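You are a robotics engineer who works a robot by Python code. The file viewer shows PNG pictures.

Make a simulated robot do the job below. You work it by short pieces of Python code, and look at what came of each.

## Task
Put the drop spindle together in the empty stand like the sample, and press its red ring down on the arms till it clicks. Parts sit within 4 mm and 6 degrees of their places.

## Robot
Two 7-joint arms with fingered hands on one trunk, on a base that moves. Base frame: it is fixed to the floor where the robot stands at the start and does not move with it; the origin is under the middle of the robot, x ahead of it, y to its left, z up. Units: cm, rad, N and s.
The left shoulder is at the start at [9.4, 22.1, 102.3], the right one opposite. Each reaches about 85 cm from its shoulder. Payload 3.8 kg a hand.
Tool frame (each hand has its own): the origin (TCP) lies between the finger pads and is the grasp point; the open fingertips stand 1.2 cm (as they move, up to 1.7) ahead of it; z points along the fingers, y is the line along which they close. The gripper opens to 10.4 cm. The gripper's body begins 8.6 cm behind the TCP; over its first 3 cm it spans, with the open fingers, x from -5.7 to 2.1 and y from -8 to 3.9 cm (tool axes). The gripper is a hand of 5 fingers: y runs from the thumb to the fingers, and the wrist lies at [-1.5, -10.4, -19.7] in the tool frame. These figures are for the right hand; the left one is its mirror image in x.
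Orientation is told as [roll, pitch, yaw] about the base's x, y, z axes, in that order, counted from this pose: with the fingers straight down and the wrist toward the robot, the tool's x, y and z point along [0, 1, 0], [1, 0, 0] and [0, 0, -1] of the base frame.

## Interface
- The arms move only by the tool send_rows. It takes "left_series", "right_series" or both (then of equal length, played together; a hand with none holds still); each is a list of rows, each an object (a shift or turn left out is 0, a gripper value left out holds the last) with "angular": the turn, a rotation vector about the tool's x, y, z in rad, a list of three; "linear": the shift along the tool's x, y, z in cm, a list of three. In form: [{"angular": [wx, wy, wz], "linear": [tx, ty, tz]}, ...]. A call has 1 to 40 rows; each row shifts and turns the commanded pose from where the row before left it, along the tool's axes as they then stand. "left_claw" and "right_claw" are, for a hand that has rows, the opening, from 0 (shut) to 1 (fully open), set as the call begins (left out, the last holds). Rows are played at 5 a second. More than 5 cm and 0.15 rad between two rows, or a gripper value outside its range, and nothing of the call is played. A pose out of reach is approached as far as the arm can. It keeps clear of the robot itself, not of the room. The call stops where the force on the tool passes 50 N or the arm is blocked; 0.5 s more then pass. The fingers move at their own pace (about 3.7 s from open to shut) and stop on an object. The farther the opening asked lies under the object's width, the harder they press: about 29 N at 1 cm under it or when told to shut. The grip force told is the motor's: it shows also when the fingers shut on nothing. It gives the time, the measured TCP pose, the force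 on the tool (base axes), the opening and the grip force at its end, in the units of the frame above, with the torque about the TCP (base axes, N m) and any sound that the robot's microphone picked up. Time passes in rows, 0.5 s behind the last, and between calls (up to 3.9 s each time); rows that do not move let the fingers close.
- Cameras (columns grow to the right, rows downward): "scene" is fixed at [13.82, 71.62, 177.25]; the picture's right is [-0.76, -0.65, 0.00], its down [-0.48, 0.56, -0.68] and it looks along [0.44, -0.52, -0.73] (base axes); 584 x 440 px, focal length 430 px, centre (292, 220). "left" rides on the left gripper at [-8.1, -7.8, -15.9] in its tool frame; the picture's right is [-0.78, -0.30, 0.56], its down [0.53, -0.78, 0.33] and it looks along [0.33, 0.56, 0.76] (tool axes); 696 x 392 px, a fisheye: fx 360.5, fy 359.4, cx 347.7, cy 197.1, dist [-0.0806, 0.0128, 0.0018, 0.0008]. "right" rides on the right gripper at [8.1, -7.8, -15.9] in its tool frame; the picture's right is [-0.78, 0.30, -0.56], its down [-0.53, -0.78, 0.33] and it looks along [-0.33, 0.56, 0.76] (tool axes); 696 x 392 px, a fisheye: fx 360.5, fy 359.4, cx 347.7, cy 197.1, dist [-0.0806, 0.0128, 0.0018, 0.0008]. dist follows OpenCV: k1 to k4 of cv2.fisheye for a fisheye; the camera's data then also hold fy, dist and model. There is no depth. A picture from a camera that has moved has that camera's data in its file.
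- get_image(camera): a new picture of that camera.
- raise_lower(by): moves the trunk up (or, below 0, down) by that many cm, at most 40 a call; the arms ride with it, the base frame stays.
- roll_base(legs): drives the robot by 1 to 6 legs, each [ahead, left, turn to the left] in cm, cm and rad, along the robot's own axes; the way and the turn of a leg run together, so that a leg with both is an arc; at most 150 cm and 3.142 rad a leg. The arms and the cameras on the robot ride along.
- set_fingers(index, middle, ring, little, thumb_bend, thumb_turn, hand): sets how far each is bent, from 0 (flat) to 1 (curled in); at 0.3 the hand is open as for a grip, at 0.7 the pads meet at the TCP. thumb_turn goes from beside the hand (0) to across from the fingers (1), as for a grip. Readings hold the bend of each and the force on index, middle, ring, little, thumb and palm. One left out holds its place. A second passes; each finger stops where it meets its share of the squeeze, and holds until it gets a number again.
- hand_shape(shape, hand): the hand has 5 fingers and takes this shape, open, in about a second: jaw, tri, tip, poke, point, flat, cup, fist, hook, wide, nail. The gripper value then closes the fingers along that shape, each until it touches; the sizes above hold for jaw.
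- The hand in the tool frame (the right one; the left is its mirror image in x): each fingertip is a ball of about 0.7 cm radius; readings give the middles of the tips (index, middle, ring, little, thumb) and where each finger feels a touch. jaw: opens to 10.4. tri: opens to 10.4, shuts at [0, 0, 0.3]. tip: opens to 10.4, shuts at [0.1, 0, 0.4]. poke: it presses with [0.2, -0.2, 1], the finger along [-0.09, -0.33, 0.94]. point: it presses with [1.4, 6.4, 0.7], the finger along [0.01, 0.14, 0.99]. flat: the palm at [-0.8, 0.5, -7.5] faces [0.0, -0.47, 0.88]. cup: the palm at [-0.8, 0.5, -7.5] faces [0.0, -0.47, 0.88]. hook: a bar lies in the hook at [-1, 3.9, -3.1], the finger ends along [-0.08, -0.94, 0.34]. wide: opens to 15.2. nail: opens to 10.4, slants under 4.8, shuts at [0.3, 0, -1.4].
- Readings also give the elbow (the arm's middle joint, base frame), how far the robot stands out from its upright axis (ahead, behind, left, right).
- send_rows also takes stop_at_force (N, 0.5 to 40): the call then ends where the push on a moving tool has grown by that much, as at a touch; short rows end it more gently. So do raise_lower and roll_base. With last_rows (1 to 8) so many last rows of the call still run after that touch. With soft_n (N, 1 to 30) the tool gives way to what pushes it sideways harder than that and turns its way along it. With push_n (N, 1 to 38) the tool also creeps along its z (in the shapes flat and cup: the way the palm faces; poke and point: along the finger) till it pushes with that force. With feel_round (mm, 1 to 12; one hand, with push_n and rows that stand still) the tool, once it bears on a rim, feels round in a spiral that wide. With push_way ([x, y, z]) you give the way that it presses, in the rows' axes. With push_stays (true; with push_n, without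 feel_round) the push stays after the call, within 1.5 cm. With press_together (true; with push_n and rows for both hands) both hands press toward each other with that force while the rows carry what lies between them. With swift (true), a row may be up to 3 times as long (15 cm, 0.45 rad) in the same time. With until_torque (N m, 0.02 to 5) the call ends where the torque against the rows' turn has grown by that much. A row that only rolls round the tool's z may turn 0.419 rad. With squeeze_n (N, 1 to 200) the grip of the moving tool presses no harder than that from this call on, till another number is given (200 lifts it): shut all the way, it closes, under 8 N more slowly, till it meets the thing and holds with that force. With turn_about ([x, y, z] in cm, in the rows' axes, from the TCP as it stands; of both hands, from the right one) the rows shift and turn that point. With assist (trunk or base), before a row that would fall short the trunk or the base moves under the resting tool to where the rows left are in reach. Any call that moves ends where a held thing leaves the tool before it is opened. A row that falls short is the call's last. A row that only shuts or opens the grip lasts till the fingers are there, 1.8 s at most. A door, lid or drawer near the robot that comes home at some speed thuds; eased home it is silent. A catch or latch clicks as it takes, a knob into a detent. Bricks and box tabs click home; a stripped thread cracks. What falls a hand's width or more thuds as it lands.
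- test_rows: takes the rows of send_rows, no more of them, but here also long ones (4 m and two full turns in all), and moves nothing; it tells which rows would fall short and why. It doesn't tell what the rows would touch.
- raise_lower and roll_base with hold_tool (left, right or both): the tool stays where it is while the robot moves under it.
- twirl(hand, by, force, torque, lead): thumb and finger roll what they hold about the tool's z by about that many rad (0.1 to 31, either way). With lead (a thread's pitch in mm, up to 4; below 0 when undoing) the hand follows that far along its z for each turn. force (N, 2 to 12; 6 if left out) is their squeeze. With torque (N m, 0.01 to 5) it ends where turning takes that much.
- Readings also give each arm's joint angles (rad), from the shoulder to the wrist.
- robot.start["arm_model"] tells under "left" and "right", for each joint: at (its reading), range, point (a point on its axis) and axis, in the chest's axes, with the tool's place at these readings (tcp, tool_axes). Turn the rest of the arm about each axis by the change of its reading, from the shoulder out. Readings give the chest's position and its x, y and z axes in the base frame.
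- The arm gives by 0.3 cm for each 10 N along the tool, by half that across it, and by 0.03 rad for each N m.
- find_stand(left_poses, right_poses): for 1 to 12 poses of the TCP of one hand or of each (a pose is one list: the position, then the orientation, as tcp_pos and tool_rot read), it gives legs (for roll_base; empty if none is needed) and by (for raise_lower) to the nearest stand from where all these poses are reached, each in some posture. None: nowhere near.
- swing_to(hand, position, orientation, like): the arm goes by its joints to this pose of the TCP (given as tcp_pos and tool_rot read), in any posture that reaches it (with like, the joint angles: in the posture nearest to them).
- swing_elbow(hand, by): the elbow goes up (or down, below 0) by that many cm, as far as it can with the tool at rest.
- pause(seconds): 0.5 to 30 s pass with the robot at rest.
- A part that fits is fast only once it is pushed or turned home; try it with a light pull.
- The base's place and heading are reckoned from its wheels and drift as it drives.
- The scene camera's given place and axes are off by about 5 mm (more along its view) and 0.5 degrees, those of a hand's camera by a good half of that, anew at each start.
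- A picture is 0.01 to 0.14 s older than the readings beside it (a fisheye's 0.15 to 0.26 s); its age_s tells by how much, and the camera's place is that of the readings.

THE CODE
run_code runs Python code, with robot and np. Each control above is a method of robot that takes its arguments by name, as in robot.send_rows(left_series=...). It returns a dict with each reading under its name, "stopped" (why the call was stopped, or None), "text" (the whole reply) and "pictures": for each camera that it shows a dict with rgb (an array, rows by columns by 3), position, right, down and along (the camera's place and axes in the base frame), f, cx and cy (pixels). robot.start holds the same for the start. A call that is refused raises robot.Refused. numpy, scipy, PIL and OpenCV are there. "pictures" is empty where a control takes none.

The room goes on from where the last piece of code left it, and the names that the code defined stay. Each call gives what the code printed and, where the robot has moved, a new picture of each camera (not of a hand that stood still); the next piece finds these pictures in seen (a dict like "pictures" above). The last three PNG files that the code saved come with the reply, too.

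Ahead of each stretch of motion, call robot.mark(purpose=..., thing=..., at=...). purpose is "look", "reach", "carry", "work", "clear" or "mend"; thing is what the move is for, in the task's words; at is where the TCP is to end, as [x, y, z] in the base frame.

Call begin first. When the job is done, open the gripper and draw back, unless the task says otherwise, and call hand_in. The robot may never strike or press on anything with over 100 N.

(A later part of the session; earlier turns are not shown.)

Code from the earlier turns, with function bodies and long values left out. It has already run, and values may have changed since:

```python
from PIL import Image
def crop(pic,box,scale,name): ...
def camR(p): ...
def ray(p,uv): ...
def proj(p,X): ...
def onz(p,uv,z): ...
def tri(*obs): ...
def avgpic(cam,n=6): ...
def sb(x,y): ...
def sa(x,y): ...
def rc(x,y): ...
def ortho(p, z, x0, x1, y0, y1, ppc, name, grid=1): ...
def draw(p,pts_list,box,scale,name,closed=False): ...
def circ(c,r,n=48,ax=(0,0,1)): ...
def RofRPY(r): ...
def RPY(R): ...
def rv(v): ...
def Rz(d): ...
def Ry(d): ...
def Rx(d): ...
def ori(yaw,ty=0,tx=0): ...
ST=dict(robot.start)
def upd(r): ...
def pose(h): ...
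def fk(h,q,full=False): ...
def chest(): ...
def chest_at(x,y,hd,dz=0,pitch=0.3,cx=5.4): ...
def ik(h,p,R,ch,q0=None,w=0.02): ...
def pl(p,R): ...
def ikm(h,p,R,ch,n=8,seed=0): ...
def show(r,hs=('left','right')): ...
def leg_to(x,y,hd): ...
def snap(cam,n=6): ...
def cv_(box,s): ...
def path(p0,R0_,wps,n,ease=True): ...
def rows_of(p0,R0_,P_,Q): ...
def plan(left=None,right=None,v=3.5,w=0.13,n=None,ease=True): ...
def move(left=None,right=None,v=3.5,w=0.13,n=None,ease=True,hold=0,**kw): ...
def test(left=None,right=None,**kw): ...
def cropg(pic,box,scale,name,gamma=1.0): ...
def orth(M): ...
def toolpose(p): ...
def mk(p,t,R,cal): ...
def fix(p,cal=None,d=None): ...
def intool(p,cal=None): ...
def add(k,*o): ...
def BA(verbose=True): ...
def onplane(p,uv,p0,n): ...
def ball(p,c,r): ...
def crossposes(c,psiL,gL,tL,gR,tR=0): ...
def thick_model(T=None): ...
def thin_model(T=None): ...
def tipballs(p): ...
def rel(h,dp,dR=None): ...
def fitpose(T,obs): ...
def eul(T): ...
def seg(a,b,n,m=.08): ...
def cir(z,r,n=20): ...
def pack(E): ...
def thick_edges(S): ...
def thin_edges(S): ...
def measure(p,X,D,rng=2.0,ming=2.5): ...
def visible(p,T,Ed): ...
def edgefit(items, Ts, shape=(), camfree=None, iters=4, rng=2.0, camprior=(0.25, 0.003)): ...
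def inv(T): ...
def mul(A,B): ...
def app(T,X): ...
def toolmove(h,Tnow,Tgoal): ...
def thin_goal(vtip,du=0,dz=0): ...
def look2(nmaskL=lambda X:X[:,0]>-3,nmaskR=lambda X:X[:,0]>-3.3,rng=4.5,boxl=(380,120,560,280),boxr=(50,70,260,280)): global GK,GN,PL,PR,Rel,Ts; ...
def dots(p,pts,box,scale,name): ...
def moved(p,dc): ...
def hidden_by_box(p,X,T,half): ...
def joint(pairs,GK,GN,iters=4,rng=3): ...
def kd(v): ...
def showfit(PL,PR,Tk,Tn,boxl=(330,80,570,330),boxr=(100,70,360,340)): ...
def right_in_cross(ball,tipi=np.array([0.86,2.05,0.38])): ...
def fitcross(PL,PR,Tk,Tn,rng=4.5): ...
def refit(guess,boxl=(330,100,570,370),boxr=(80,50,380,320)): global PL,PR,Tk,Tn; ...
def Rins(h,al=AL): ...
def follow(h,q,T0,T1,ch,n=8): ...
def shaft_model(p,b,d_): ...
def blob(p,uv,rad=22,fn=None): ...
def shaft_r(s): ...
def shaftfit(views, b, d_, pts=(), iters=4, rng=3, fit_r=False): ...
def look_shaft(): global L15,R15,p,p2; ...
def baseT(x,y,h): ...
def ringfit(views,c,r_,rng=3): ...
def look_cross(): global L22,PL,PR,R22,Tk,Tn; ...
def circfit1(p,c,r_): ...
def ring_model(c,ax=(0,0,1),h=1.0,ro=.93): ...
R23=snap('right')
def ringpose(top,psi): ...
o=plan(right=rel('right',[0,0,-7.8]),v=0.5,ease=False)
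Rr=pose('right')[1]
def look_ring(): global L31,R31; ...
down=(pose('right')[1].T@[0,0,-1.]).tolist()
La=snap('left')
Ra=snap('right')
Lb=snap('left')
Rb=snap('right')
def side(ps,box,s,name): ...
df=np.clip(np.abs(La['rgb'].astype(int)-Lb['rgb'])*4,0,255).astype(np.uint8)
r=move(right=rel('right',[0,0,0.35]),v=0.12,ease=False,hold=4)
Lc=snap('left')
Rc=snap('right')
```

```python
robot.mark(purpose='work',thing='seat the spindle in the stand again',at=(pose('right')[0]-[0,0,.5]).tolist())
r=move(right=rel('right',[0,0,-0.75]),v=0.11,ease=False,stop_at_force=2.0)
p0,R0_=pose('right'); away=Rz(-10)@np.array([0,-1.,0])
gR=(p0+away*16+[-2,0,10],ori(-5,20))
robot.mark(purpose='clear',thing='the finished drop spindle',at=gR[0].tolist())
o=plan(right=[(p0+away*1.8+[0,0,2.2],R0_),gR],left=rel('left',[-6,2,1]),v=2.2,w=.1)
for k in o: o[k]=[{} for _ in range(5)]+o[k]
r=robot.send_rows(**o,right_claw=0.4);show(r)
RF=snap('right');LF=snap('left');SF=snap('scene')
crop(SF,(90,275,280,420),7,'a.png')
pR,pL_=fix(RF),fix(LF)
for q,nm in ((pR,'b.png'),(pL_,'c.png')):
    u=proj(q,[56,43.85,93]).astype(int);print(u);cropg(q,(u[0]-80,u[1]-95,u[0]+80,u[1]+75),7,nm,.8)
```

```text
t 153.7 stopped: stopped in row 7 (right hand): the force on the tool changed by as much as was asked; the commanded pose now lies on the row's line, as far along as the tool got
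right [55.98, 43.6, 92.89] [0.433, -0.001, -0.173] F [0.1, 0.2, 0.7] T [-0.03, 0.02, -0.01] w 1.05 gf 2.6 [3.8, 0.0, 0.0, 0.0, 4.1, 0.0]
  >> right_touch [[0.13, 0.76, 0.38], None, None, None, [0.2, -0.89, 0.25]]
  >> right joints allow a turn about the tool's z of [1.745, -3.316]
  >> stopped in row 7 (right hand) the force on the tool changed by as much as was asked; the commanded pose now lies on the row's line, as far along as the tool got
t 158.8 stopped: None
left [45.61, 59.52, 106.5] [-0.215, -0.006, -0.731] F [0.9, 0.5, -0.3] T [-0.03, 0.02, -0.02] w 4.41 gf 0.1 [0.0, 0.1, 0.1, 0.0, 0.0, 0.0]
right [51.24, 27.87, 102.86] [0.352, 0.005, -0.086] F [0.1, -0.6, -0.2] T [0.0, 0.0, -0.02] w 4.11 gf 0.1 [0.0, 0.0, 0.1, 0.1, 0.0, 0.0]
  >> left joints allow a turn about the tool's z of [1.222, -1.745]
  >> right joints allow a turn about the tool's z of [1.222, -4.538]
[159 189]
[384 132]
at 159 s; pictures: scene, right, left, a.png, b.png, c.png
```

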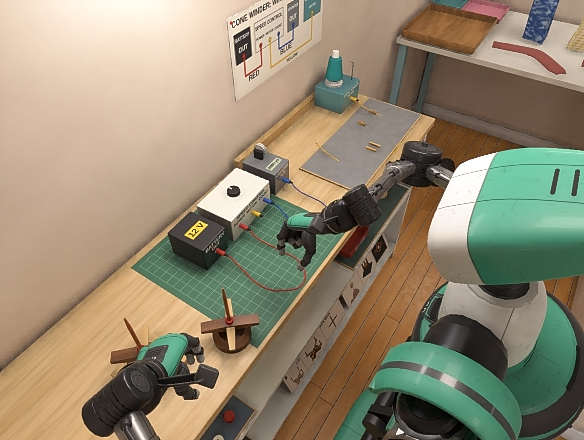

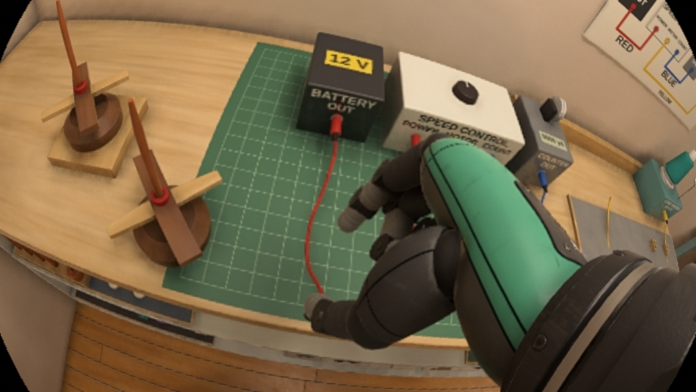

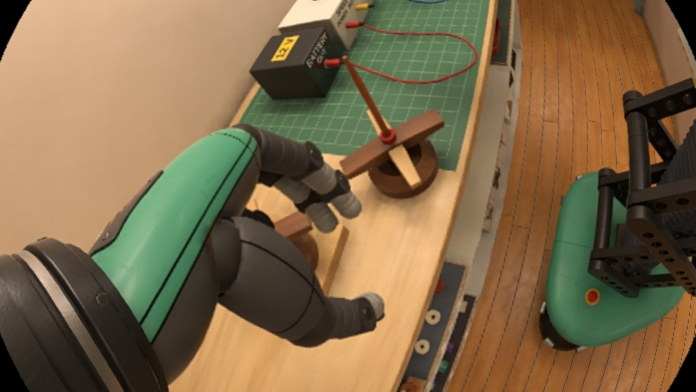

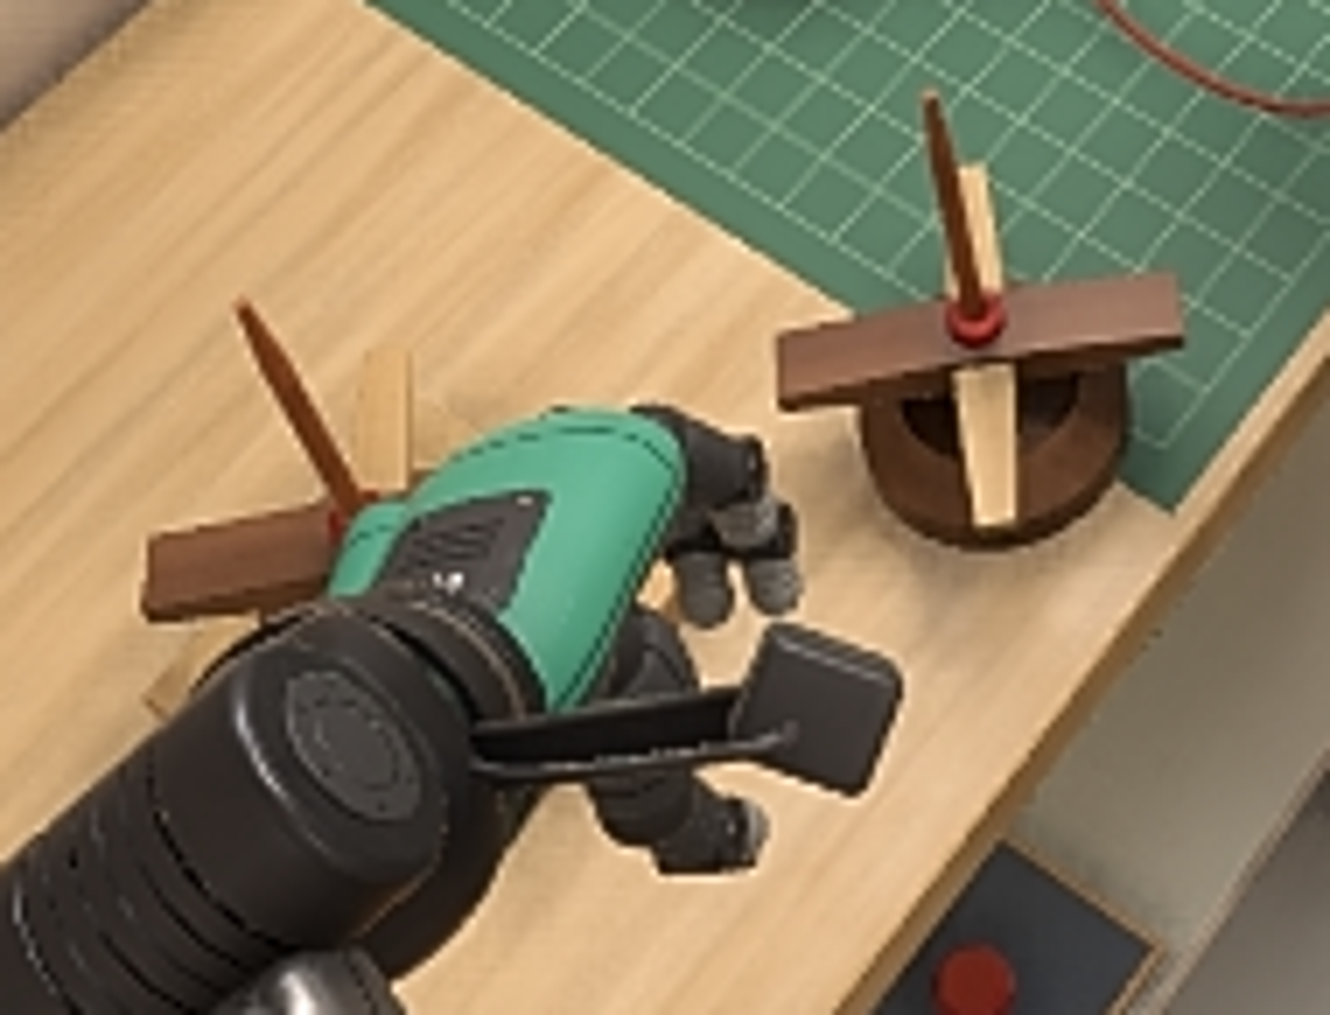

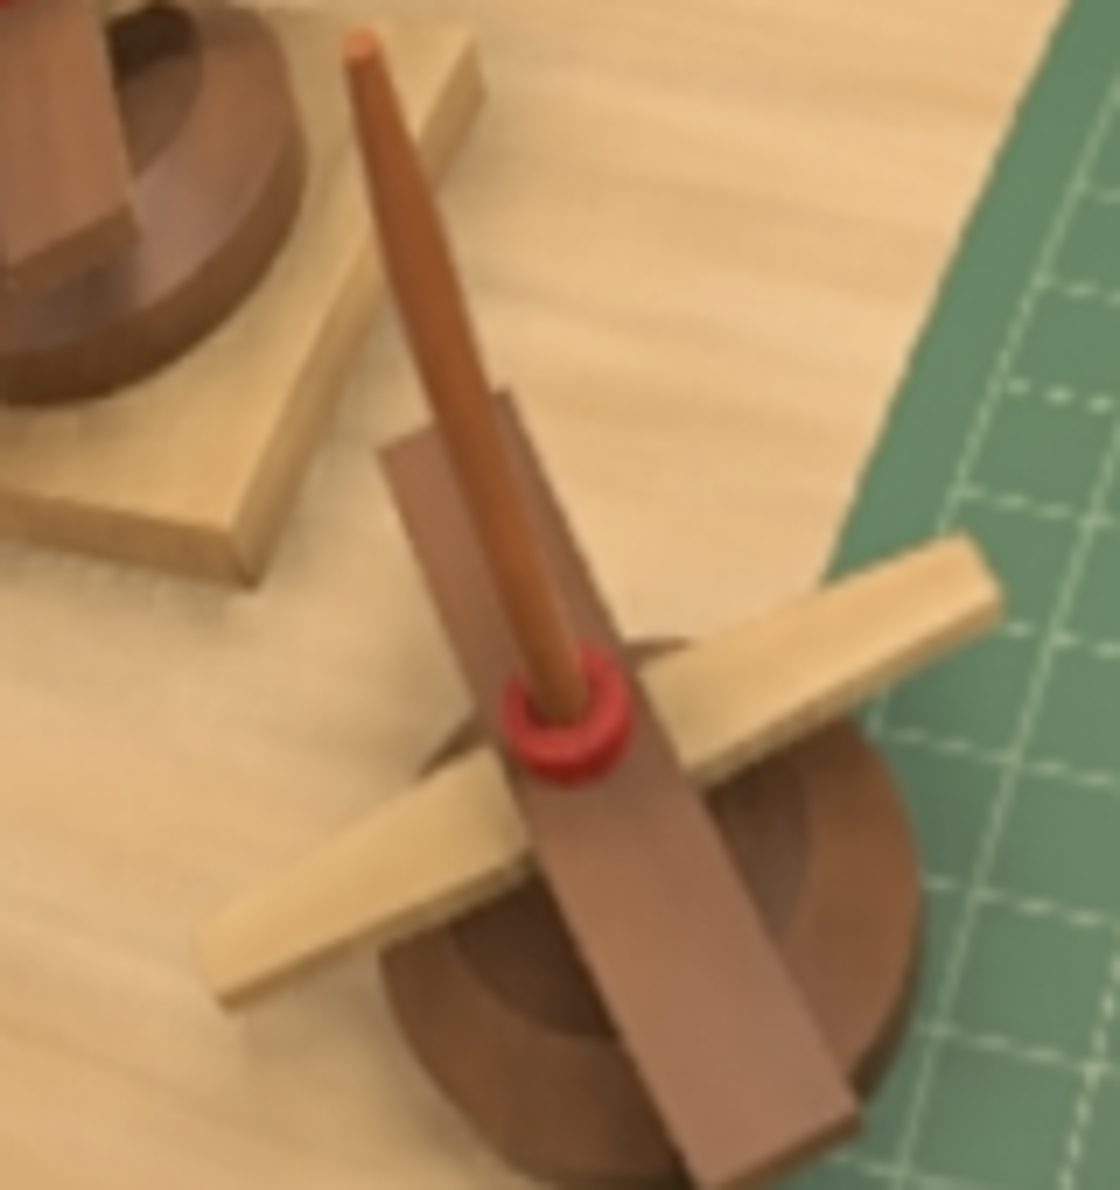

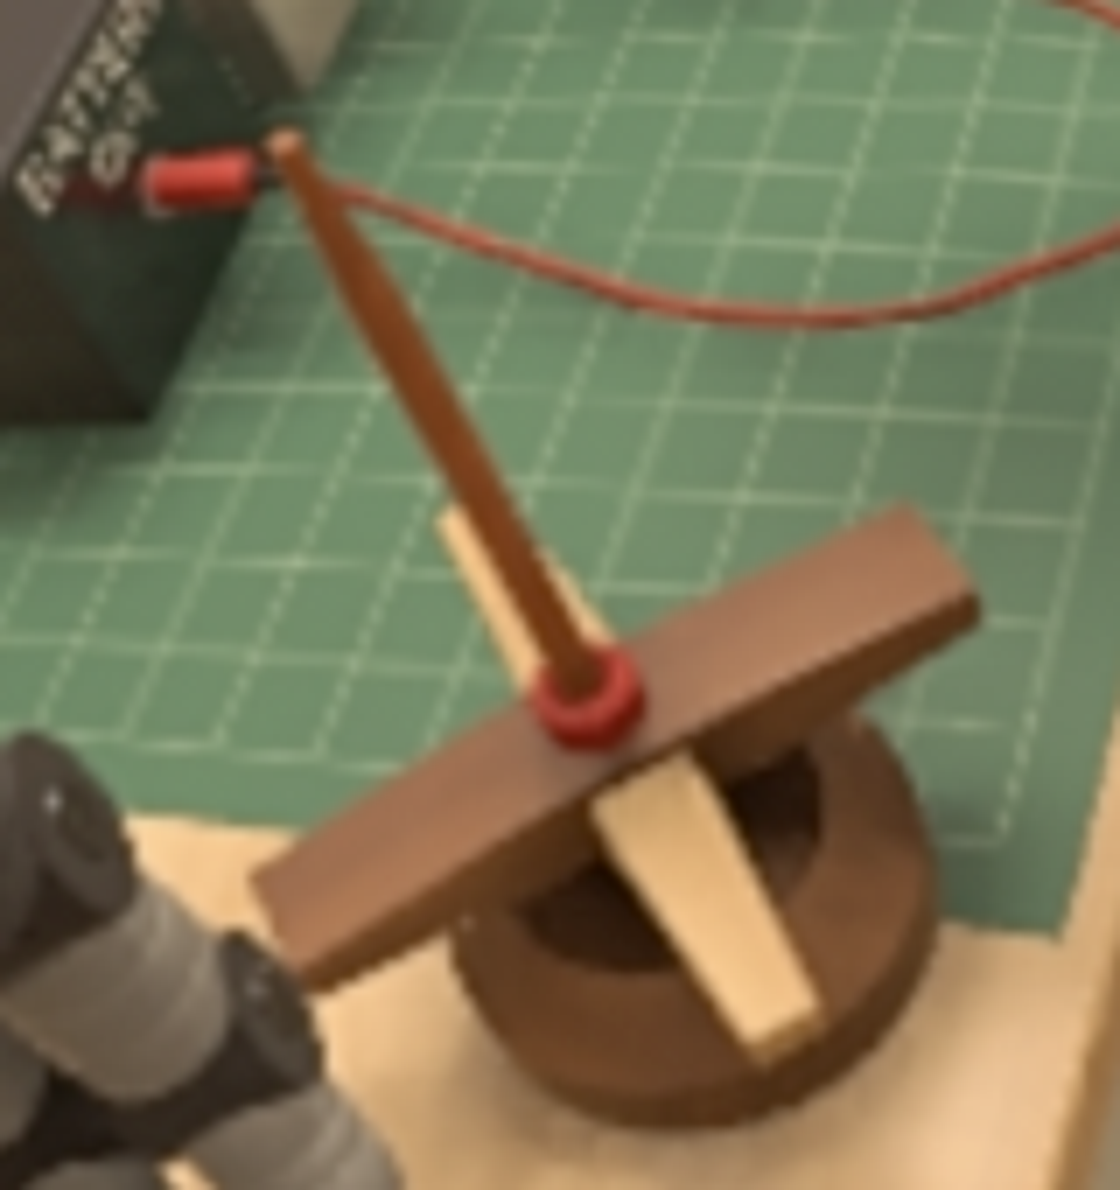

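```python
aR=cv_((79,94),7);aL=cv_((304,37),7)
Tk_=(np.array([56,43.85,90.6]),Rz(51))
PL,PR,Tk,Tn=fitcross(pL_,pR,Tk_,mul(Tk_,(np.array([0,0,-.04]),Rz(90))),rng=4)
tip=tri((PR,aR(360,45)),(PL,aL(285,143)));rg=tri((PR,aR(563,702)),(PL,aL(585,686)));print('tip',tip,'ring top',rg, 'ring in cross',app(inv(Tk),rg[0]))
print('lean deg',np.degrees(np.arctan2(np.linalg.norm((tip[0]-Tk[0])[:2]),tip[0][2]-Tk[0][2])))
cS,rS=ringfit([PR,PL],np.r_[Tk[0][:2],Tk[0][2]-2.45],2.98,rng=2)
print('mine over stand top: cross',Tk[0][2]-cS[2],'ring top',rg[0][2]-cS[2],'tip',tip[0][2]-cS[2])
q=fix(R23);k=cv_((100,20),5);ax=np.array([63.79,61.07,0]);n_=ax-q['position'];n_[2]=0;n_/=np.linalg.norm(n_)
zs=[onplane(q,k(*uv),ax,n_)[2] for uv in ((618,174),(702,176),(787,177),(1259,210))];print('sample over stand top',np.array(zs[1:])-zs[0])
```

```text
n 330 med px 0.13196614666360731 dc [ 0.108 -0.054 -0.081  0.001 -0.003 -0.   ] {}
n 331 med px 0.1180070578650203 dc [ 0.009 -0.043 -0.035  0.    -0.001  0.001] {}
rel (array([-0.03,  0.05, -0.01]), array([89.9, -0.4, -1. ])) end [-0.036 -6.452 -0.054] thick (array([55.96, 43.74, 90.61]), array([50.7,  0.2, -0.4])) in grip (array([ -0.04, -18.35, -14.86]), array([ 1.9,  0.6, -0.8]))
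tip (array([ 55.981,  43.733, 104.565]), [array([ 0. , -0.2]), array([0.1, 0. ])]) ring top (array([55.945, 43.761, 92.389]), [array([-0. ,  0.2]), array([-0.2, -0.1])]) ring in cross [-0.003  0.012  1.776]
lean deg 0.09287427160210592
circle [55.951 43.757 88.226] 2.996954096844853 0.17809576230166355
mine over stand top: cross 2.387706670938755 ring top 4.163364248204061 tip 16.339389758470418
sample over stand top [ 2.229  4.44  16.566]
at 159 s; pictures: none, as the robot has not moved
```

Request:
hand_in()

```text
Handed in.
```

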